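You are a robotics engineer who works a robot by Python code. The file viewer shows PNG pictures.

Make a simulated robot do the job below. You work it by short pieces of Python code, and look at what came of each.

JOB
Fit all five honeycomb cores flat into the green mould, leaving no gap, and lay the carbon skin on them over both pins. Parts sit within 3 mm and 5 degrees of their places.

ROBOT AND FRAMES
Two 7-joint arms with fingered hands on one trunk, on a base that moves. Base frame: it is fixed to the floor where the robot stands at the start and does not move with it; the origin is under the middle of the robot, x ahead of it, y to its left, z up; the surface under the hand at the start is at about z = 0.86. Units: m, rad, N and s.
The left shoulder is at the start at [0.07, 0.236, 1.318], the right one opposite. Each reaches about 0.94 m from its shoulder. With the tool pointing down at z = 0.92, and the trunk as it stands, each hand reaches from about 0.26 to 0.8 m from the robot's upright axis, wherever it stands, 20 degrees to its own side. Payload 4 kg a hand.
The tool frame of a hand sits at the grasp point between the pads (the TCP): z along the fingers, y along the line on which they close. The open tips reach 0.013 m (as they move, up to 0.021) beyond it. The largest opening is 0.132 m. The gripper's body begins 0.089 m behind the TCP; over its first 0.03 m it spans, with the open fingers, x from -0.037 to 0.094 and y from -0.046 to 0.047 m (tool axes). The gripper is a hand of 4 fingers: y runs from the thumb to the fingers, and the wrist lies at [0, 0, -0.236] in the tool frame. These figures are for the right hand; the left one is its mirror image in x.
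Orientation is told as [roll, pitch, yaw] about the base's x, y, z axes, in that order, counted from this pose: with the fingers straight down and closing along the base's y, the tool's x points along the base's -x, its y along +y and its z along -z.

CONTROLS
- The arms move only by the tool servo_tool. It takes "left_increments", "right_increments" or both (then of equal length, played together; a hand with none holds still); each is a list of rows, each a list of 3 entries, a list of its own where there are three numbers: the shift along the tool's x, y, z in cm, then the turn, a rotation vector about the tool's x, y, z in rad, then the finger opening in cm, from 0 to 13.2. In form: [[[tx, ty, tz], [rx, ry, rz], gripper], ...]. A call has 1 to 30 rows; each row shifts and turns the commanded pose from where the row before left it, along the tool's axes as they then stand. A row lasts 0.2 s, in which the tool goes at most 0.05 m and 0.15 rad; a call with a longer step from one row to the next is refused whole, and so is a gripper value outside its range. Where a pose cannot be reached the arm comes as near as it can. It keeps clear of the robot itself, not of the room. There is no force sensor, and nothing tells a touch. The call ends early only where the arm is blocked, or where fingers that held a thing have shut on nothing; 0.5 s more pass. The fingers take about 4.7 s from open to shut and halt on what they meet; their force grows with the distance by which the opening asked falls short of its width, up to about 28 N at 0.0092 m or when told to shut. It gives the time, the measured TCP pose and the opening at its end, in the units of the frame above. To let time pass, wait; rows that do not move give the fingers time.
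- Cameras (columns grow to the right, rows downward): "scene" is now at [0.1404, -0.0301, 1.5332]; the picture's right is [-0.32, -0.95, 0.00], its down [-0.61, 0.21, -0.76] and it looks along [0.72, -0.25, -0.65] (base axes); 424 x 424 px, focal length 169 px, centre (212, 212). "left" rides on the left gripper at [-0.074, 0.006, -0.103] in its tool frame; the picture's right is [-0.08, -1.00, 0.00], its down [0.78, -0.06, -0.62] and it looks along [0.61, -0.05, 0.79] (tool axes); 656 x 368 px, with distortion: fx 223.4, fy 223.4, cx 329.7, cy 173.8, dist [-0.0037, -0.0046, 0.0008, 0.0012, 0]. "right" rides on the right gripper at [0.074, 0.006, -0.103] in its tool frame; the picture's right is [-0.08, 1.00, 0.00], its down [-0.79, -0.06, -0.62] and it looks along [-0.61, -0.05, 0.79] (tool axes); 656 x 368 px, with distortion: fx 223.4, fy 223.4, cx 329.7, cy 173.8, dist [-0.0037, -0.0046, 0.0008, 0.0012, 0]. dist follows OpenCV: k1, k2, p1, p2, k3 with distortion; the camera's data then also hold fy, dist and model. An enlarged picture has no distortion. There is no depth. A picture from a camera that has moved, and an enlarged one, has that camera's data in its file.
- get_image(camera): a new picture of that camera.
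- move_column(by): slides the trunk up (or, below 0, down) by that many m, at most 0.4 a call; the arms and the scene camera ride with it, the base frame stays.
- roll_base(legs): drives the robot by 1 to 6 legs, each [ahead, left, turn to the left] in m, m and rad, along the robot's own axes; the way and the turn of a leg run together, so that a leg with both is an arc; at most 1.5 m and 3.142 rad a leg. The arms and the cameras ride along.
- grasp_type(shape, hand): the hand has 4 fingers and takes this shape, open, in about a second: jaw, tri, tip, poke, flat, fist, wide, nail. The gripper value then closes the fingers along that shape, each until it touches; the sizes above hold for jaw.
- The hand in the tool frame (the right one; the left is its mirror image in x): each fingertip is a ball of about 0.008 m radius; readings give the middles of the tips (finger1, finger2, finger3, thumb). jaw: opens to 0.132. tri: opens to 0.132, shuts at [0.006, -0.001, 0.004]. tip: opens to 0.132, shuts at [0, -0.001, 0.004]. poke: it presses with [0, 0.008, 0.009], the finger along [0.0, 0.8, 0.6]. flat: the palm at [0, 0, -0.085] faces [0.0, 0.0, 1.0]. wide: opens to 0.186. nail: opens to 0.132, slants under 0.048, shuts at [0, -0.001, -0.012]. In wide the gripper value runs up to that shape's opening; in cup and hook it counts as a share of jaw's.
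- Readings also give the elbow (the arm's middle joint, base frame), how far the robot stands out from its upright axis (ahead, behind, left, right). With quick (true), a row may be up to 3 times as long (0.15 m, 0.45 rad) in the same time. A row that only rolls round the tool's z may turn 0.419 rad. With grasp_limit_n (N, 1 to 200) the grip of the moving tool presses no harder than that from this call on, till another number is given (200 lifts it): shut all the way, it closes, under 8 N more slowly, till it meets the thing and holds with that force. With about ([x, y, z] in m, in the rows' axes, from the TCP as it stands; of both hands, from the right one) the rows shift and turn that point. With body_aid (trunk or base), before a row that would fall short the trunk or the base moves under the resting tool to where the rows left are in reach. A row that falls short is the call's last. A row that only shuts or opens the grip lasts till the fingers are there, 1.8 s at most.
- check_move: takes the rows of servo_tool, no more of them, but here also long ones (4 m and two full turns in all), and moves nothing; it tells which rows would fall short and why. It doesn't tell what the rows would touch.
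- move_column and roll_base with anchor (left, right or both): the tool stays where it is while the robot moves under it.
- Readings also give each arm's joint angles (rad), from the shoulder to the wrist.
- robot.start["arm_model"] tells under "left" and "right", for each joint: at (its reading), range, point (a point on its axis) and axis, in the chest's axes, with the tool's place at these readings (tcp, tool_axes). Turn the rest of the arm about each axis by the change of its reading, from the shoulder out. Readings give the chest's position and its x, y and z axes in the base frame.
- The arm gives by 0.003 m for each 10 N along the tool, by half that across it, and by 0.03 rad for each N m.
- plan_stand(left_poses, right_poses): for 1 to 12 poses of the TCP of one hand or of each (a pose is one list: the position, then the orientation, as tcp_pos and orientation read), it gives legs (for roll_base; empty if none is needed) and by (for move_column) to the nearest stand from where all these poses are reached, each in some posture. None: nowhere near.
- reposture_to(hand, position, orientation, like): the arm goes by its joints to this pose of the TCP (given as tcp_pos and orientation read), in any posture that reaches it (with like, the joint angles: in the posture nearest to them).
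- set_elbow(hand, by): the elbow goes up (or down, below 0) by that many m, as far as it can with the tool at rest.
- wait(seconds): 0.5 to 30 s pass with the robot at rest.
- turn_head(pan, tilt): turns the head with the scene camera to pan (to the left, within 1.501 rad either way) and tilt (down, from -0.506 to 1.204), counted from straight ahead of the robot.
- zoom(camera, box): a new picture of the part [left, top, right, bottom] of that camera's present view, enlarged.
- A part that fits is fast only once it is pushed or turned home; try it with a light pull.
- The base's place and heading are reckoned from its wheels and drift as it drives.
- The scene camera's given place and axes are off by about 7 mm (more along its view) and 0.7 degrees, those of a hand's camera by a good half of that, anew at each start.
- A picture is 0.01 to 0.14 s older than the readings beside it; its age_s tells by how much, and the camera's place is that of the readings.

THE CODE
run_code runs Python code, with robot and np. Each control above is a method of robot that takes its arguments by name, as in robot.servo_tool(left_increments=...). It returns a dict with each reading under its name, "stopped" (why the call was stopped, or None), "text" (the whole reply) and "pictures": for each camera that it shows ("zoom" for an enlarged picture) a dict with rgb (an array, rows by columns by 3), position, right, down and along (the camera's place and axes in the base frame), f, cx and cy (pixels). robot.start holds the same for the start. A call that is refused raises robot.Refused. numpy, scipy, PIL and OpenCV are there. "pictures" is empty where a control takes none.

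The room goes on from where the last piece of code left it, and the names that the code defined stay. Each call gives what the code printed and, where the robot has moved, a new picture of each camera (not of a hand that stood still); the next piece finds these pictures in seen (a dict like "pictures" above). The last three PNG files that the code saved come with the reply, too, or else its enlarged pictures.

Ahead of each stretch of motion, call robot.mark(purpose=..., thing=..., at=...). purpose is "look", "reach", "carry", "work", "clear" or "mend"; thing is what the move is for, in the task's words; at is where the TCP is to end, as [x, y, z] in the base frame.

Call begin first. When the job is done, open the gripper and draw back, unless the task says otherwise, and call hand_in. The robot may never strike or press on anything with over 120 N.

Request:
begin()

```text
The code runs in /workdir/runs/start0.
time_s: 0.0
left_tcp_pos: [0.395, 0.1102, 1.1499]
left_orientation: [0.002, 0.001, 0.001]
left_grip_width: 0.1321
left_shape: jaw
left_fingertips: [[-0.0237, 0.0741, 0.0051], [-0.0004, 0.0733, 0.0053], [0.0231, 0.0736, 0.005], [0.0006, -0.0761, 0.0039]]
left_joint angles: [2.318, 0.527, -1.913, 2.234, -1.211, 0.534, -1.447]
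left_elbow: [0.3087, 0.3879, 1.5253]
right_tcp_pos: [0.3888, -0.2905, 1.2032]
right_orientation: [0.001, 0.0, 0.0]
right_grip_width: 0.1319
right_shape: jaw
right_fingertips: [[0.0234, 0.0744, 0.0046], [-0.0003, 0.0739, 0.0044], [-0.0223, 0.0741, 0.0053], [0.0001, -0.0747, 0.0045]]
right_joint angles: [-0.183, 2.384, 0.517, 2.278, -1.114, 0.714, 1.18]
right_elbow: [0.1463, -0.4649, 1.5707]
trunk travel left (down, up): [-0.797, 0.143]
robot x, y, heading: [0.0005, -0.0042, 0.001]
stands out: [0.496, 0.288, 0.457, 0.544]
chest position: [0.0051, -0.0011, 1.318]
chest axes: [[1.0, 0.0, -0.0027], [0.0, 1.0, 0.0006], [0.0027, -0.0006, 1.0]]
head pan, tilt: [-0.326, 0.702]
at 0 s; pictures: scene, right, left
```

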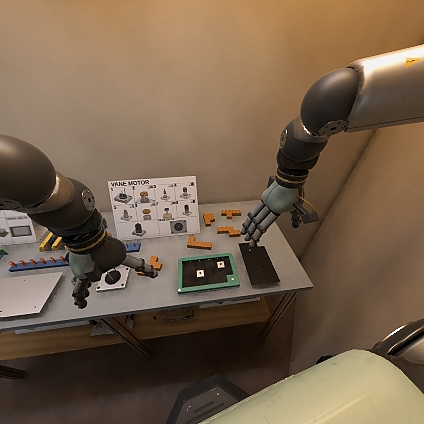

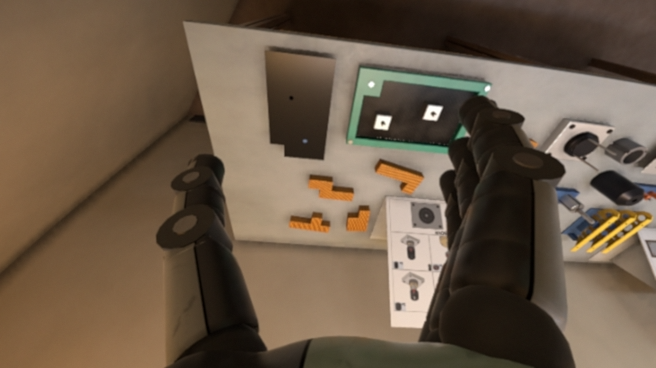

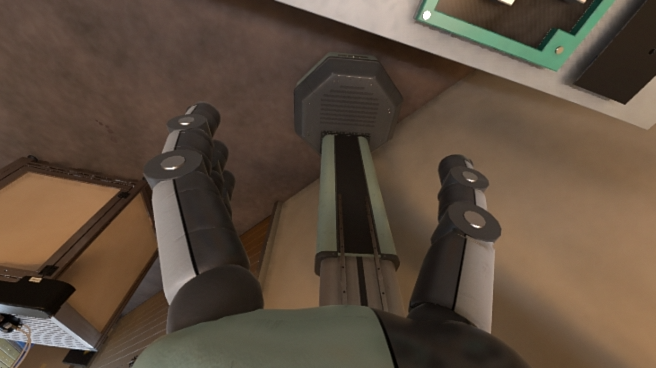

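```python
import pprint
s=robot.start
print(s.keys())
for k,v in s['pictures'].items():
    print(k,{a:b for a,b in v.items() if a!='rgb'})
pprint.pprint(s['arm_model'])
z=robot.zoom(camera='scene',box=[135,180,295,310])
print(z['text']); print({a:b for a,b in z['pictures']['zoom'].items() if a!='rgb'}, z['pictures']['zoom']['rgb'].shape)
z2=robot.zoom(camera='right',box=[250,30,550,250])
print({a:b for a,b in z2['pictures']['zoom'].items() if a!='rgb'}, z2['pictures']['zoom']['rgb'].shape)
```

```text
dict_keys(['stopped', 'text', 'time_s', 'left_tcp_pos', 'left_orientation', 'left_grip_width', 'left_shape', 'left_fingertips', 'left_joint angles', 'left_elbow', 'right_tcp_pos', 'right_orientation', 'right_grip_width', 'right_shape', 'right_fingertips', 'right_joint angles', 'right_elbow', 'trunk travel left (down, up)', 'robot x, y, heading', 'stands out', 'chest position', 'chest axes', 'head pan, tilt', 'pictures', 'arm_model'])
scene {'position': array([ 0.1404, -0.0301,  1.5332]), 'right': array([-3.213e-01, -9.470e-01,  3.000e-04]), 'down': array([-0.6127,  0.2076, -0.7625]), 'along': array([ 0.722 , -0.2452, -0.6469]), 'f': 168.9, 'cx': 212.0, 'cy': 212.0, 'age_s': 0.017}
right {'position': array([ 0.3144, -0.2857,  1.3068]), 'right': array([0.0778, 0.997 , 0.0011]), 'down': array([ 0.7852, -0.0619,  0.616 ]), 'along': array([ 0.6143, -0.0471, -0.7877]), 'f': 223.4, 'cx': 329.7, 'cy': 173.8, 'fy': 223.4, 'dist': array([-0.0037, -0.0046,  0.0008,  0.0012,  0.    ]), 'model': 'radial', 'age_s': 0.018}
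left {'position': array([0.4708, 0.1147, 1.2535]), 'right': array([ 0.078, -0.997, -0.001]), 'down': array([-0.7845, -0.062 ,  0.6171]), 'along': array([-0.6153, -0.0474, -0.7869]), 'f': 223.4, 'cx': 329.7, 'cy': 173.8, 'fy': 223.4, 'dist': array([-0.0037, -0.0046,  0.0008,  0.0012,  0.    ]), 'model': 'radial', 'age_s': 0.045}
{'left': {'at': [2.3178,
                 0.52657,
                 -1.9134,
                 2.23437,
                 -1.21213,
                 0.53337,
                 -1.44758],
          'axis': [[0.0, -1.0, 0.0006],
                   [-0.6814, 0.0004, 0.7319],
                   [-0.6328, -0.5029, -0.5888],
                   [0.5182, 0.29, -0.8046],
                   [-0.8529, 0.1054, -0.5113],
                   [0.1225, 0.9925, 0.0003],
                   [-0.0034, 0.0002, 1.0]],
          'point': [[0.0665, 0.163, 0.0004],
                    [0.0665, 0.2363, 0.0003],
                    [0.1324, 0.2887, 0.0617],
                    [0.3044, 0.3854, 0.2073],
                    [0.3489, 0.1156, 0.1387],
                    [0.3888, 0.1107, 0.0713],
                    [0.3889, 0.1107, 0.0163]],
          'range': [[-1.15192, 2.96706],
                    [-0.40143, 2.56563],
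                    [-2.56563, 2.56563],
                    [0.03491, 2.51327],
                    [-1.46608, 1.46608],
                    [-2.00713, 2.00713],
                    [-3.00197, 3.00197]],
          'slides': [False, False, False, False, False, False, False],
          'tcp': [0.3896, 0.1106, -0.1651],
          'tool_axes': [[-1.0, -0.0005, -0.0034],
                        [-0.0005, 1.0, -0.0002],
                        [0.0034, -0.0002, -1.0]]},
 'right': {'at': [-0.18378,
                  2.38499,
                  0.51662,
                  2.27835,
                  -1.11387,
                  0.71471,
                  1.17932],
           'axis': [[0.0, -1.0, 0.0006],
                    [-0.9836, 0.0001, 0.1801],
                    [0.131, -0.6861, 0.7157],
                    [-0.3783, 0.6327, 0.6757],
                    [0.6952, -0.2878, 0.6587],
                    [0.3816, 0.9243, 0.0012],
                    [0.0046, -0.0006, -1.0]],
           'point': [[0.0665, -0.1615, 0.0005],
                     [0.0665, -0.2348, 0.0006],
                     [0.0801, -0.3063, 0.0752],
                     [0.1408, -0.4618, 0.2547],
                     [0.3338, -0.2694, 0.1827],
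                     [0.3816, -0.2891, 0.1236],
                     [0.3819, -0.2891, 0.0686]],
           'range': [[-1.15192, 2.96706],
                     [-0.40143, 2.56563],
                     [-2.56563, 2.56563],
                     [0.03491, 2.51327],
                     [-1.46608, 1.46608],
                     [-2.00713, 2.00713],
                     [-3.00197, 3.00197]],
           'slides': [False, False, False, False, False, False, False],
           'tcp': [0.3827, -0.2892, -0.1127],
           'tool_axes': [[-1.0, 0.0001, -0.0046],
                         [0.0001, 1.0, -0.0006],
                         [0.0046, -0.0006, -1.0]]}}
2.65 times; it has an f, cx and cy of its own
{'position': array([ 0.1404, -0.0301,  1.5332]), 'right': array([-3.213e-01, -9.470e-01,  3.000e-04]), 'down': array([-0.6127,  0.2076, -0.7625]), 'along': array([ 0.722 , -0.2452, -0.6469]), 'f': 447.7, 'cx': 204.1, 'cy': 124.5, 'age_s': 0.017} (424, 424, 3)
{'position': array([ 0.3144, -0.2857,  1.3068]), 'right': array([0.0778, 0.997 , 0.0011]), 'down': array([ 0.7852, -0.0619,  0.616 ]), 'along': array([ 0.6143, -0.0471, -0.7877]), 'f': 374.5, 'cx': 208.4, 'cy': 244.6, 'age_s': 0.018} (373, 656, 3)
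at 0 s; pictures: 002_zoom.png, 003_zoom.png
```

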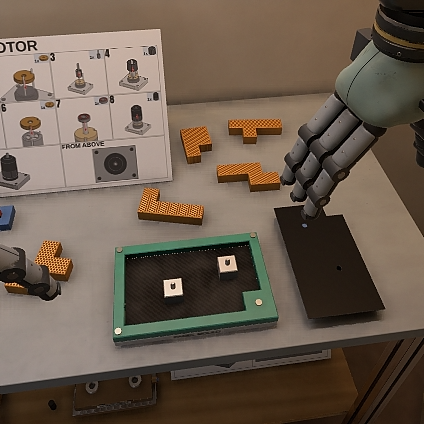

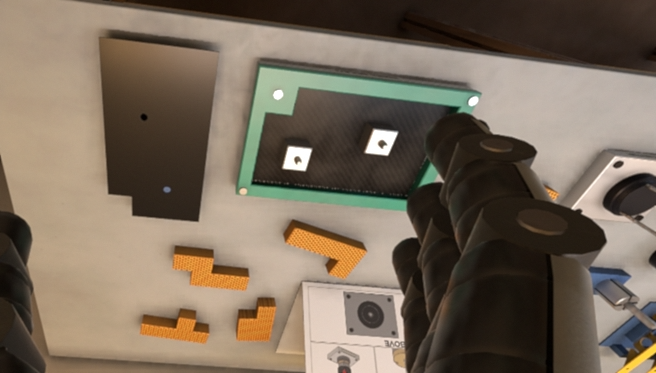

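```python
from PIL import Image
import cv2
def zm(cam,box,name=None,sc=2):
    z=robot.zoom(camera=cam,box=[int(b) for b in box])['pictures']['zoom']
    if name: 
        im=Image.fromarray(z['rgb']); im.resize((im.width*sc,im.height*sc),Image.LANCZOS).save(name)
    return z
ZA=zm('scene',[172,235,244,307],'a.png')
ZB=zm('scene',[180,190,252,262],'b.png')
ZC=zm('scene',[115,230,185,300],'c.png')
```

```text
at 0 s; pictures: a.png, b.png, c.png
```

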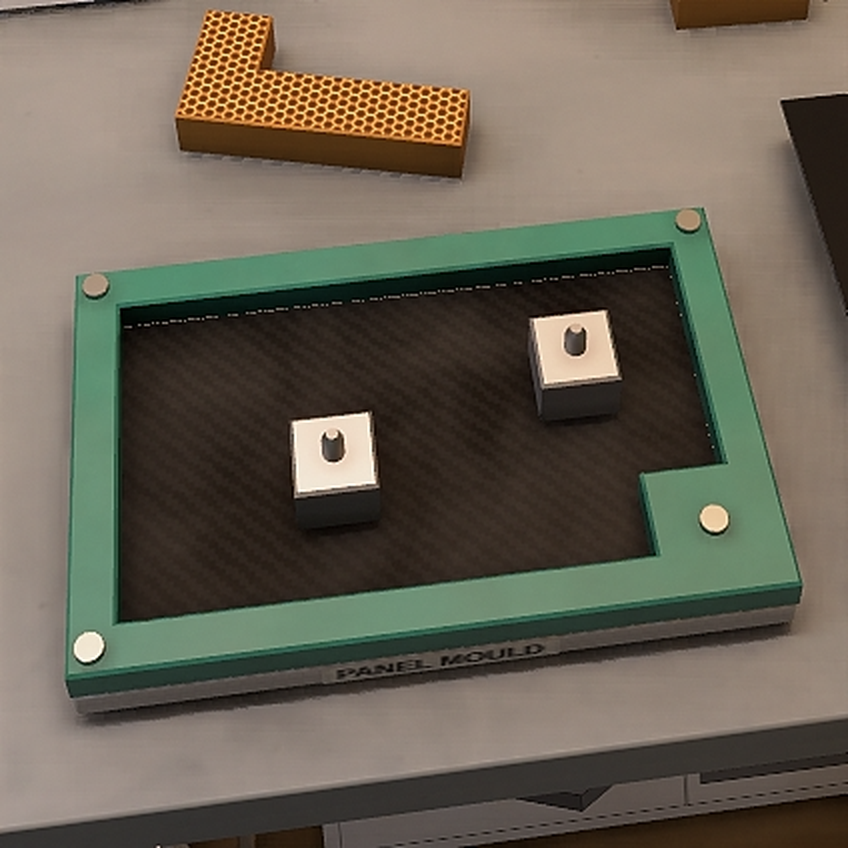

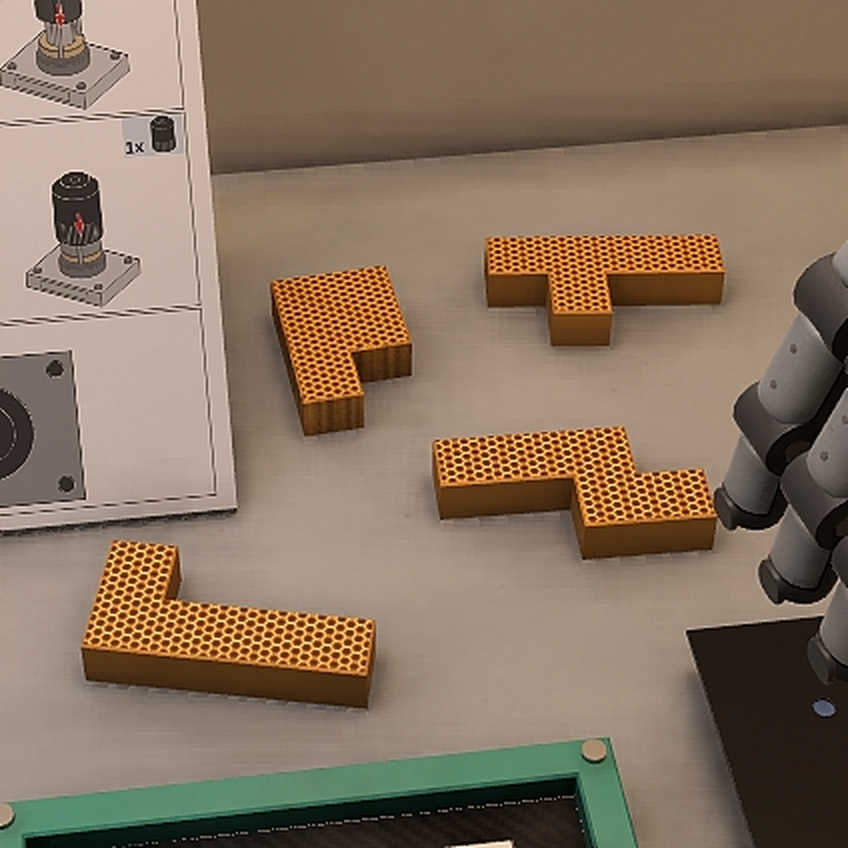

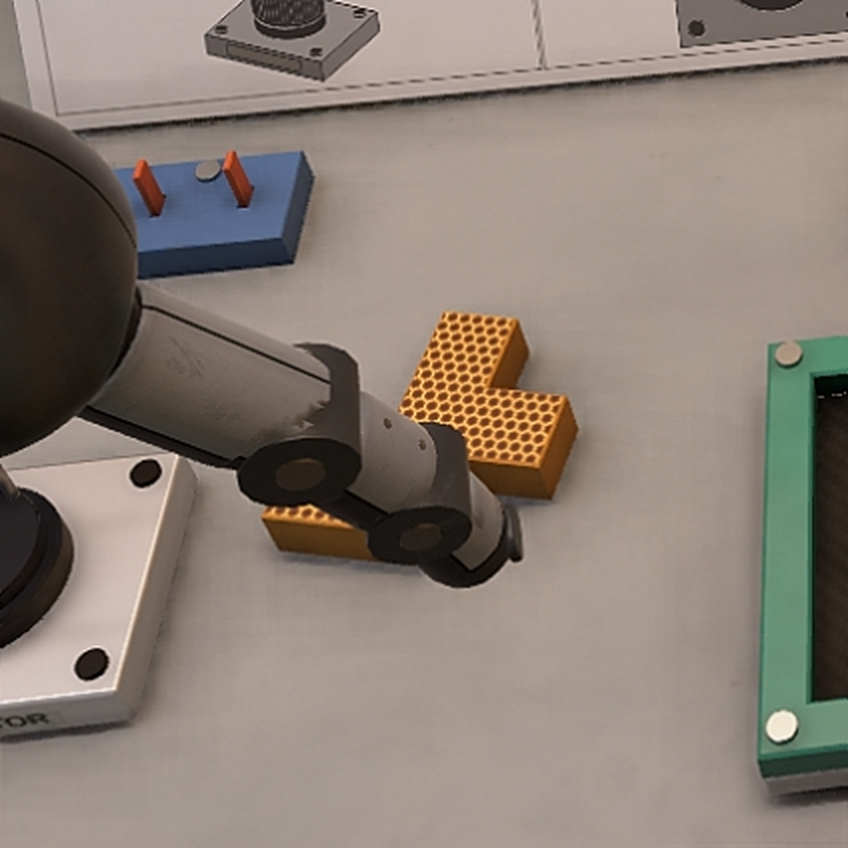

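```python
ZD=zm('scene',[222,228,294,300],'d.png')
RA=zm('right',[335,50,505,160],'e.png')
RB=zm('right',[245,35,385,170],'f.png')
for z in (ZA,ZB,ZC,ZD,RA,RB): print({a:b for a,b in z.items() if a in('f','cx','cy')}, z['rgb'].shape)
```

```text
{'f': 994.8, 'cx': 235.6, 'cy': -135.4} (424, 424, 3)
{'f': 994.8, 'cx': 188.4, 'cy': 129.6} (424, 424, 3)
{'f': 1023.2, 'cx': 587.5, 'cy': -109.0} (424, 424, 3)
{'f': 994.8, 'cx': -58.9, 'cy': -94.2} (424, 424, 3)
{'f': 751.2, 'cx': 23.0, 'cy': 419.5} (373, 656, 3)
{'f': 613.6, 'cx': 369.0, 'cy': 383.3} (373, 656, 3)
at 0 s; pictures: d.png, e.png, f.png
```

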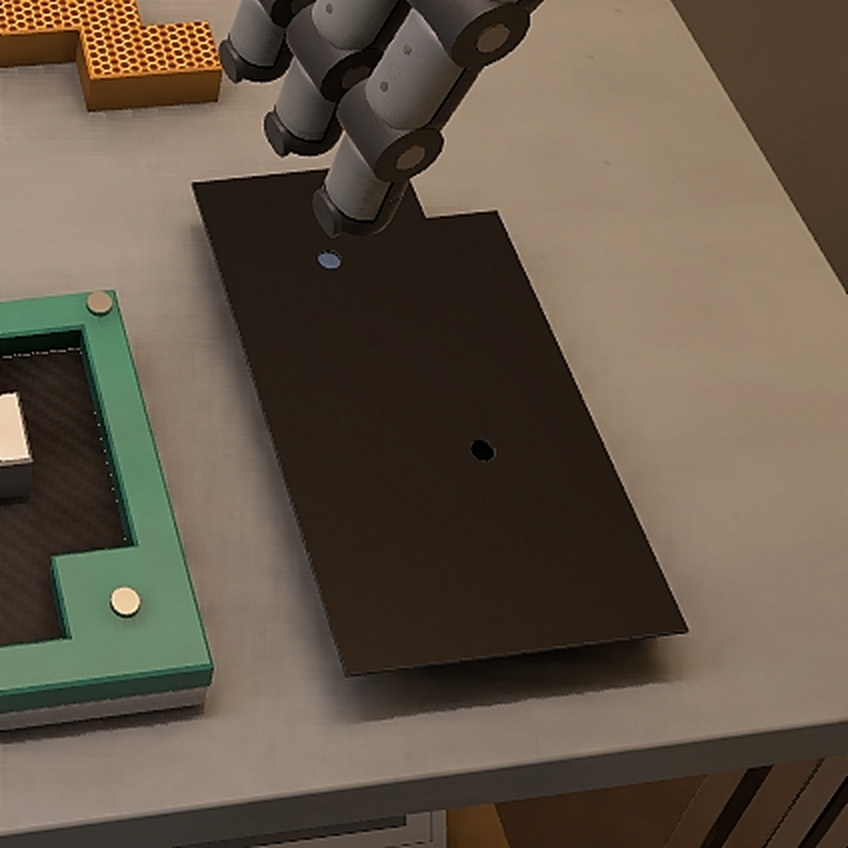

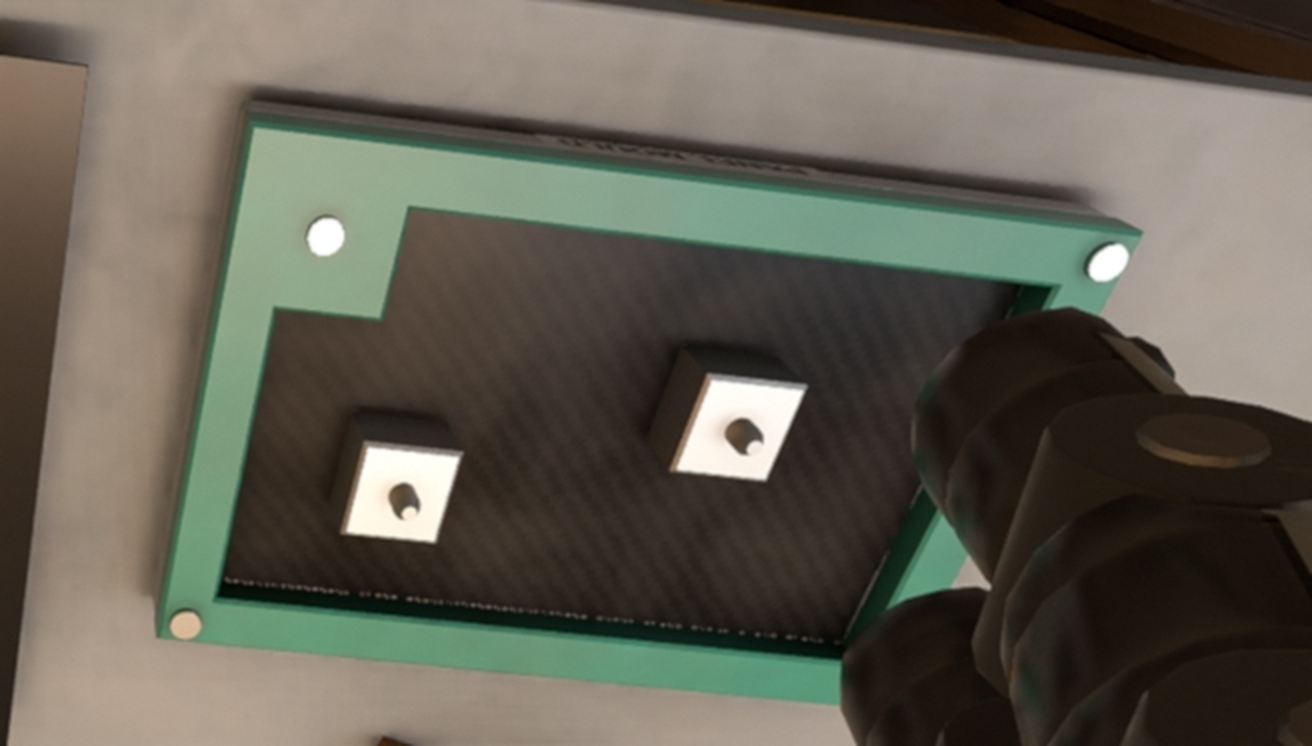

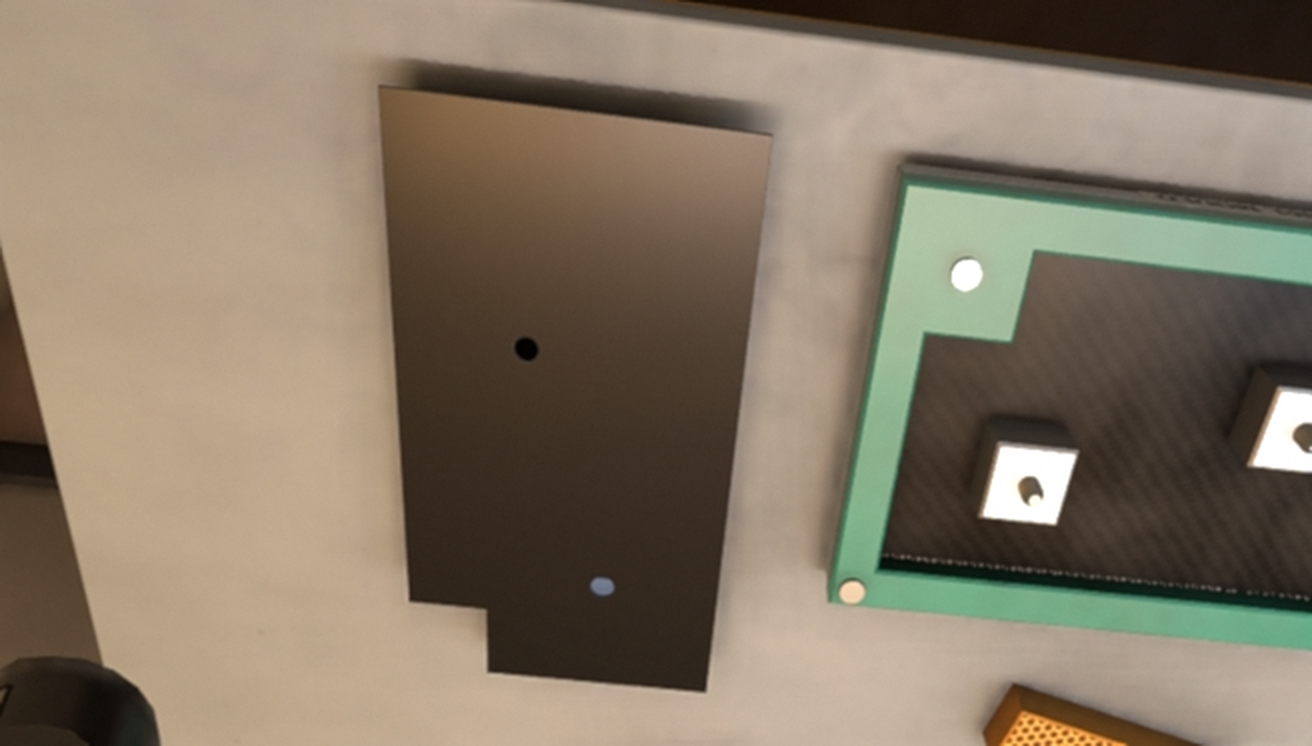

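```python
np.set_printoptions(precision=4,suppress=True,linewidth=150)
RC=zm('right',[275,145,435,245],'g.png')
def ray(z,u,v,sc=2):
    u=(u+0.5)/sc; v=(v+0.5)/sc
    d=z['right']*(u-z['cx'])/z['f']+z['down']*(v-z['cy'])/z['f']+z['along']
    return np.array(z['position']),d/np.linalg.norm(d)
def onz(z,u,v,h,sc=2):
    p,d=ray(z,u,v,sc); return p+d*(h-p[2])/d[2]
def tri(*obs):
    A=np.zeros((3,3));b=np.zeros(3);R=[]
    for o in obs:
        p,d=ray(*o);M=np.eye(3)-np.outer(d,d);A+=M;b+=M@p;R.append((p,M))
    x=np.linalg.solve(A,b)
    return x,[round(float(np.linalg.norm(M@(x-p)))*1000,1) for p,M in R]
pts={
'outer NR':((ZA,802,585),(RA,252,125)),
'outer NL':((ZA,66,678),(RA,1142,233)),
'outer FR':((ZA,705,207),(RA,156,637)),
'inner FR':((ZA,670,247),(RA,216,598)),
'inner NL':((ZA,116,623),(RA,1060,285)),
'notch':((ZA,641,474),(RA,382,319)),
'pin1':((ZA,576,327),(RA,410,512)),
'pin2':((ZA,332,434),(RA,754,447)),
'blk1a':((ZA,531,318),(RA,436,543)),
'blk2a':((ZA,374,411),(RA,671,470)),
'skin NL':((ZD,345,675),(RB,772,135)),
'skin NR':((ZD,688,631),(RB,379,86)),
'skin FL':((ZD,192,183),(RB,706,691)),
'skin FR':((ZD,497,211),(RB,410,601)),
'hole1':((ZD,329,260),(RB,602,586)),
'hole2':((ZD,483,450),(RB,526,349)),
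}
P={}
for k,o in pts.items():
    P[k],e=tri(*o); print(k,P[k],e)
```

```text
outer NR [ 0.4124 -0.2393  0.8815] [1.4, 1.4]
outer NL [ 0.4574 -0.0003  0.8875] [0.7, 0.7]
outer FR [ 0.5609 -0.2693  0.8864] [1.9, 1.9]
inner FR [ 0.5497 -0.2498  0.8839] [1.8, 1.8]
inner NL [ 0.469  -0.0189  0.8894] [0.8, 0.8]
notch [ 0.4651 -0.2027  0.8846] [1.2, 1.2]
pin1 [ 0.5129 -0.196   0.9087] [1.2, 1.2]
pin2 [ 0.5005 -0.1018  0.9091] [1.2, 1.2]
blk1a [ 0.5292 -0.1849  0.8968] [1.6, 1.6]
blk2a [ 0.5105 -0.1194  0.8984] [1.4, 1.4]
skin NL [ 0.3961 -0.2811  0.879 ] [0.8, 0.8]
skin NR [ 0.3739 -0.4028  0.8734] [0.7, 0.7]
skin FL [ 0.5998 -0.3208  0.8859] [1.9, 1.9]
skin FR [ 0.5504 -0.435   0.8808] [2.4, 2.4]
hole1 [ 0.5499 -0.3576  0.8812] [1.9, 1.9]
hole2 [ 0.4567 -0.3714  0.8775] [1.5, 1.5]
at 0 s; pictures: g.png
```

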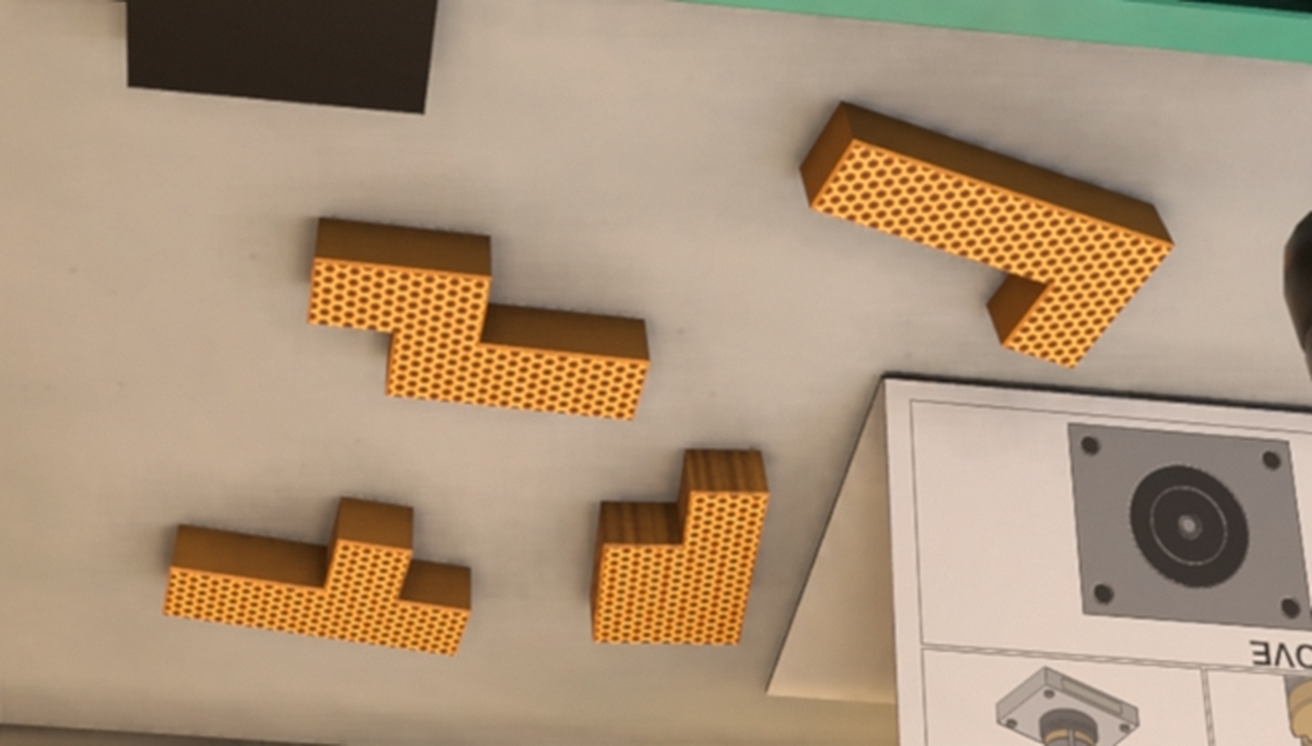

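```python
pts2={
'L a':((ZB,371,673),(RC,854,140)),
'L b':((ZB,376,620),(RC,812,206)),
'L c':((ZB,82,647),(RC,1173,244)),
'L d':((ZB,113,541),(RC,1075,367)),
'L a bot':((ZB,368,707),(RC,843,102)),
'N a':((ZB,716,515),(RC,315,259)),
'N b':((ZB,584,525),(RC,491,277)),
'N c':((ZB,433,440),(RC,633,420)),
'N d':((ZB,625,427),(RC,387,395)),
'N a bot':((ZB,713,548),(RC,320,218)),
'Y a':((ZB,725,271),(RC,171,567)),
'Y b':((ZB,486,237),(RC,455,655)),
'Y c':((ZB,551,312),(RC,412,549)),
'P a':((ZB,303,402),(RC,769,492)),
'P b':((ZB,271,282),(RC,740,644)),
'P c':((ZB,386,266),(RC,594,641)),
'P d':((ZB,411,342),(RC,603,544)),
'P a bot':((ZB,305,435),(RC,761,450)),
}
for k,o in pts2.items():
    P[k],e=tri(*o); print(k,P[k],e)
for uv in [(445,312),(518,317),(489,387),(567,394),(541,467),(262,515)]:
    print(uv,onz(ZC,*uv,0.885))
# tiling: cell (c,r) c right, r far-positive
shapes={'L':['X...','XXXX'],'P':['XX','XX','X.'],'Y':['XXXX','.X..'],'N':['XXX.','..XX'],'F':['.X.','.XX','XX.']}
def cells(s): return [(c,len(s)-1-r) for r,row in enumerate(s) for c,ch in enumerate(row) if ch=='X']
def rot(cs,k):
    for _ in range(k): cs=[(-y,x) for x,y in cs]
    return cs
free={(c,r) for c in range(7) for r in range(4)}-{(6,0),(5,2),(2,1)}
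def solve(fr,names,flip):
    if not names: yield {}; return
    n=names[0]
    for fl in ([0,1] if flip else [0]):
      for k in range(4):
        cs=rot([((-x if fl else x),y) for x,y in cells(shapes[n])],k)
        for dx in range(-4,11):
            for dy in range(-4,8):
                S={(x+dx,y+dy) for x,y in cs}
                if S<=fr:
                    for r in solve(fr-S,names[1:],flip): yield {n:(fl,k,dx,dy,S),**r}
for sol in solve(free,list(shapes),True):
    print({n:v[:4] for n,v in sol.items()})
    for r in range(3,-1,-1): print(''.join(next((n for n,v in sol.items() if (c,r) in v[4]),'#') for c in range(7)))
```

```text
L a [ 0.6187 -0.1899  0.8887] [1.7, 1.7]
L b [ 0.6451 -0.2011  0.8869] [1.6, 1.6]
L c [ 0.6715 -0.0828  0.8853] [1.5, 1.5]
L d [ 0.7217 -0.1077  0.8879] [1.7, 1.7]
L a bot [ 0.6204 -0.189   0.8651] [2.0, 2.0]
N a [ 0.6552 -0.3618  0.8848] [2.3, 2.3]
N b [ 0.6686 -0.3049  0.884 ] [1.9, 1.9]
N c [ 0.7353 -0.2592  0.8875] [2.0, 2.0]
N d [ 0.7125 -0.3438  0.8908] [2.4, 2.4]
N a bot [ 0.6525 -0.3611  0.8664] [2.4, 2.4]
Y a [ 0.7912 -0.4331  0.8953] [2.1, 2.1]
Y b [ 0.8559 -0.3318  0.8929] [1.8, 1.8]
Y c [ 0.7984 -0.3436  0.8872] [1.6, 1.6]
P a [ 0.7764 -0.2102  0.8881] [1.5, 1.5]
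P b [ 0.8583 -0.2193  0.8924] [1.9, 1.9]
P c [ 0.8508 -0.2766  0.8931] [2.0, 2.0]
P d [ 0.7993 -0.2715  0.8883] [2.0, 2.0]
P a bot [ 0.7754 -0.2103  0.8677] [1.7, 1.7]
(445, 312) [0.6605 0.0821 0.885 ]
(518, 317) [0.6494 0.0564 0.885 ]
(489, 387) [0.622 0.069 0.885]
(567, 394) [0.61   0.0425 0.885 ]
(541, 467) [0.583  0.0543 0.885 ]
(262, 515) [0.5951 0.147  0.885 ]
{'L': (0, 2, 6, 3), 'P': (0, 0, 0, 0), 'Y': (0, 2, 4, 1), 'N': (0, 0, 0, 2), 'F': (0, 3, 4, 2)}
NNNLLLL
PPNNF#L
PP#YFFF
PYYYYF#
at 0 s; pictures: none, as the robot has not moved
```

```python
from scipy.spatial.transform import Rotation as Rot
from scipy.optimize import least_squares
AM=robot.start['arm_model']
R0=np.diag([-1.,1,-1])
def Rtool(o): return Rot.from_euler('xyz',o).as_matrix()@R0
def fk(h,q,full=False):
    m=AM[h];R=np.eye(3);t=np.zeros(3);pts=[]
    for i in range(7):
        a=np.array(m['axis'][i]);a/=np.linalg.norm(a);p=np.array(m['point'][i])
        pts.append(R@p+t)
        Ri=Rot.from_rotvec(a*(q[i]-m['at'][i])).as_matrix()
        t=R@(p-Ri@p)+t;R=R@Ri
    p=R@np.array(m['tcp'])+t;Rt=R@np.array(m['tool_axes']).T
    return (p,Rt,pts) if full else (p,Rt)
def ik(h,p,R,q0,chest,cyaw=0,w=0.002):
    C=Rot.from_euler('z',cyaw).as_matrix();pl=C.T@(np.array(p)-chest);Rl=C.T@R
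    rg=np.array(AM[h]['range'])
    def f(q):
        a,b=fk(h,q);return np.r_[a-pl,0.2*Rot.from_matrix(b@Rl.T).as_rotvec(),w*(q-q0)]
    r=least_squares(f,np.clip(q0,rg[:,0]+.031,rg[:,1]-.031),bounds=(rg[:,0]+.03,rg[:,1]-.03))
    return r.x,np.linalg.norm(r.fun[:6])
S1=zm('scene',[0,212,212,424],'a.png')
S2=zm('scene',[150,212,362,424],'b.png')
L1=zm('left',[230,0,656,240],'c.png')
for hand in ('right_poses',):
    print(robot.plan_stand(**{hand:[[0.835,-0.36,0.885,0,0,-1.9],[0.65,-0.13,0.885,0,0,1.15],[0.54,-0.17,0.9,0,0,-1.76],[0.61,0.09,0.885,0,0,1.2],[0.47,-0.13,0.9,0,0,1.38],[0.83,-0.24,0.885,0,0,-0.15]]})['text'])
```

```text
legs: [[0.3, 0.0, 0.0]]
by: 0.1
at 0 s; pictures: scene, a.png, b.png, c.png
```

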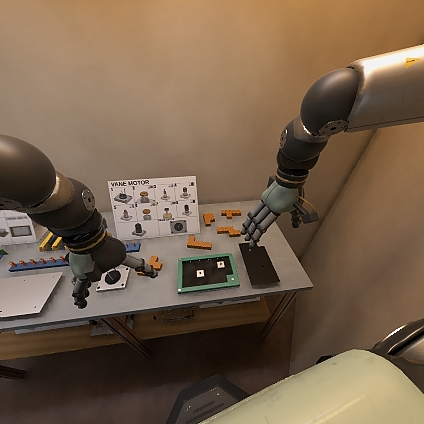

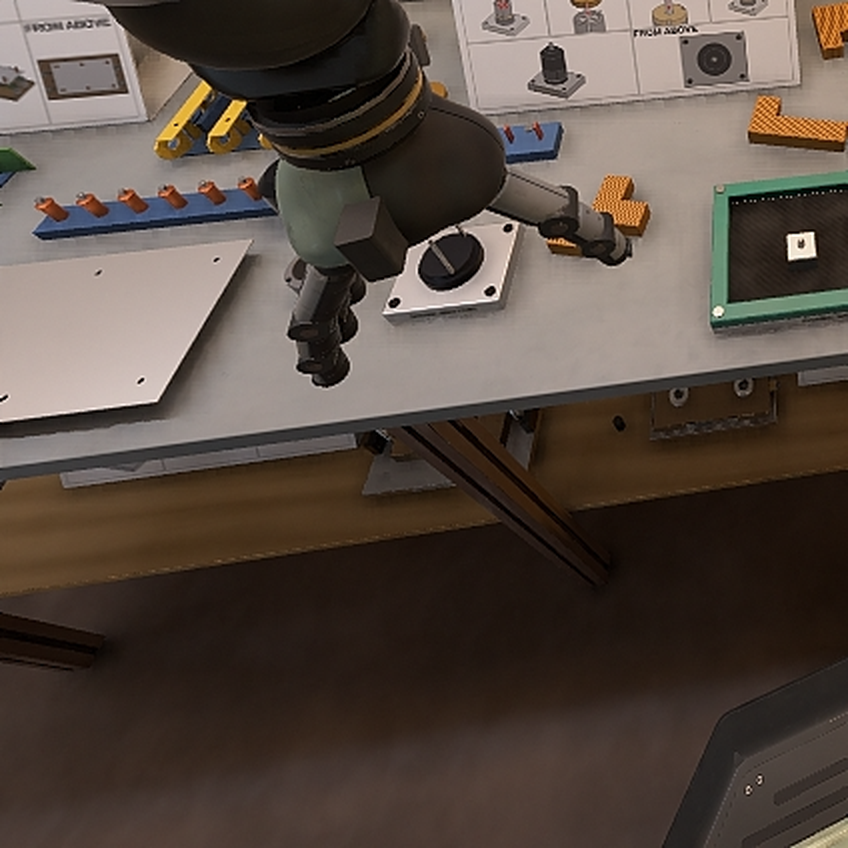

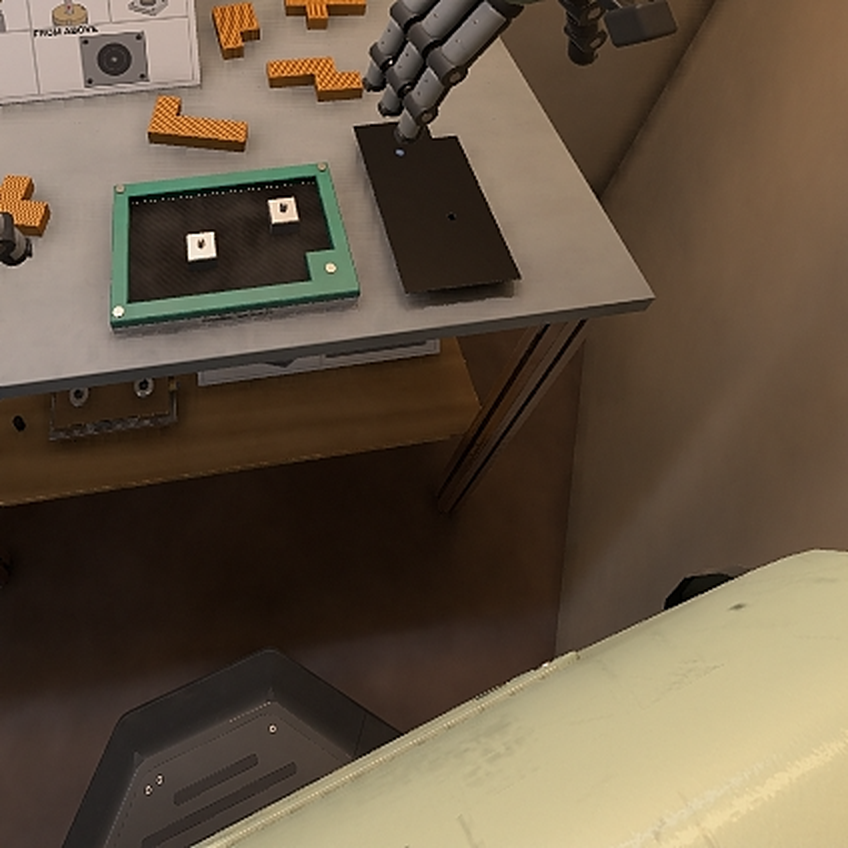

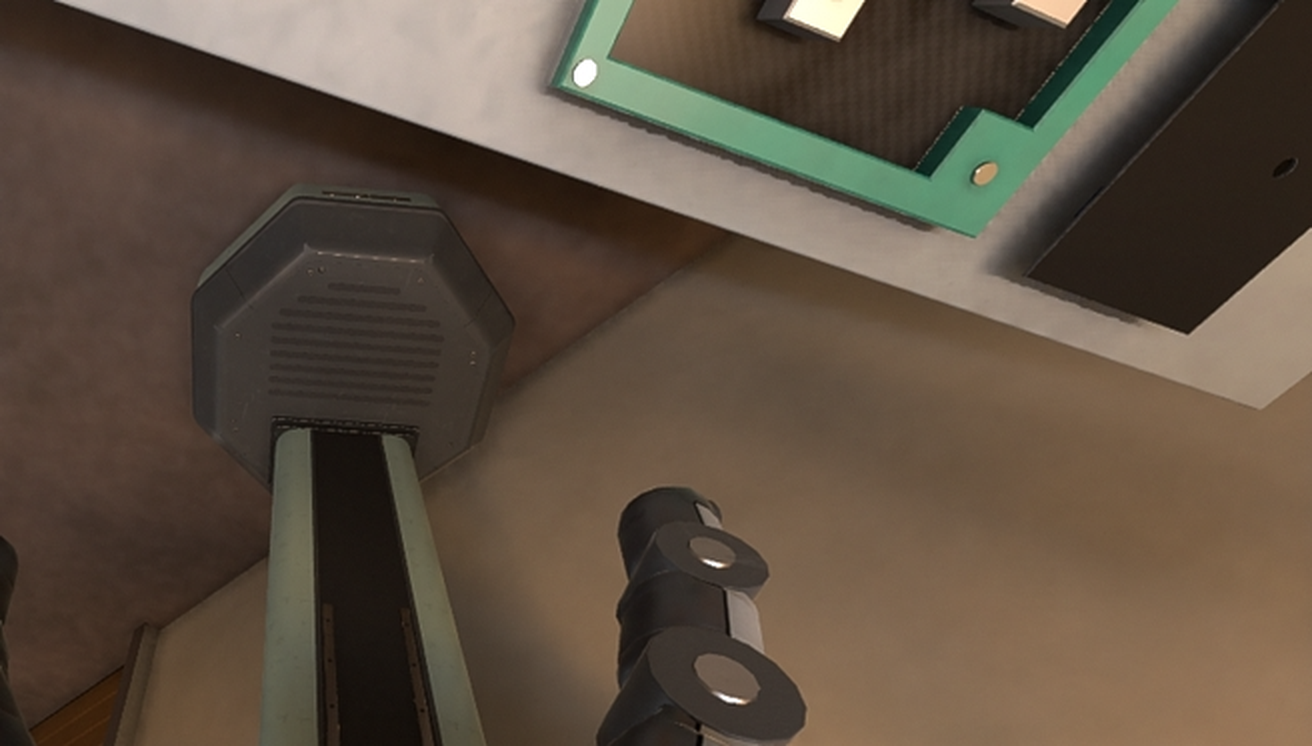

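```python
print('leg L foot',onz(S1,600,588,0),onz(S1,613,565,0))
print('leg R foot',onz(S2,438,513,0),onz(S2,457,512,0))
print('table edge',onz(S2,654,297,0.863),onz(S1,0,470,0.863))
for h in (0.3,0.35,0.4,0.45,0.5): print(h,'shelf',onz(S2,465,432,h),onz(S1,500,522,h),onz(S1,0,594,h))
print('base top front', tri((S2,276,700),(L1,433,258)), tri((S2,138,772),(L1,305,247)))
print('base outer front', tri((S2,272,648),(L1,441,208)), tri((S2,124,716),(L1,294,198)))
print('wall R',onz(S2,556,650,0),onz(S2,582,345,0))
print('card', tri((ZB,237,509),(RC,886,378)), onz(RC,767,693,0.863))
S3=zm('scene',[100,160,215,275],'a.png')
R3=zm('right',[360,180,656,368],'b.png')
R4=zm('right',[480,100,656,210],'c.png')
```

```text
leg L foot [0.4984 0.3002 0.    ] [0.5231 0.2767 0.    ]
leg R foot [ 0.3478 -0.4732  0.    ] [ 0.3378 -0.5074  0.    ]
table edge [ 0.3171 -0.5236  0.863 ] [0.5377 0.5882 0.863 ]
0.3 shelf [ 0.3865 -0.4834  0.3   ] [0.5528 0.3711 0.3   ] [0.6886 1.0225 0.3   ]
0.35 shelf [ 0.3765 -0.465   0.35  ] [0.536  0.3548 0.35  ] [0.6664 0.9798 0.35  ]
0.4 shelf [ 0.3666 -0.4466  0.4   ] [0.5193 0.3385 0.4   ] [0.6442 0.9372 0.4   ]
0.45 shelf [ 0.3566 -0.4283  0.45  ] [0.5026 0.3223 0.45  ] [0.6219 0.8945 0.45  ]
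0.5 shelf [ 0.3466 -0.4099  0.5   ] [0.4859 0.306  0.5   ] [0.5997 0.8518 0.5   ]
base top front (array([ 0.2113, -0.1008,  0.2151]), [7.5, 7.5]) (array([0.2081, 0.0908, 0.1988]), [7.6, 7.6])
base outer front (array([ 0.2667, -0.1158,  0.1412]), [5.3, 5.3]) (array([0.266 , 0.1076, 0.1512]), [3.0, 3.0])
wall R [ 0.1244 -0.5605  0.    ] [ 0.5098 -0.9291  0.    ]
card (array([ 0.7391, -0.1671,  0.8698]), [2.0, 2.0]) [ 0.9352 -0.2024  0.863 ]
at 0 s; pictures: a.png, b.png, c.png
```

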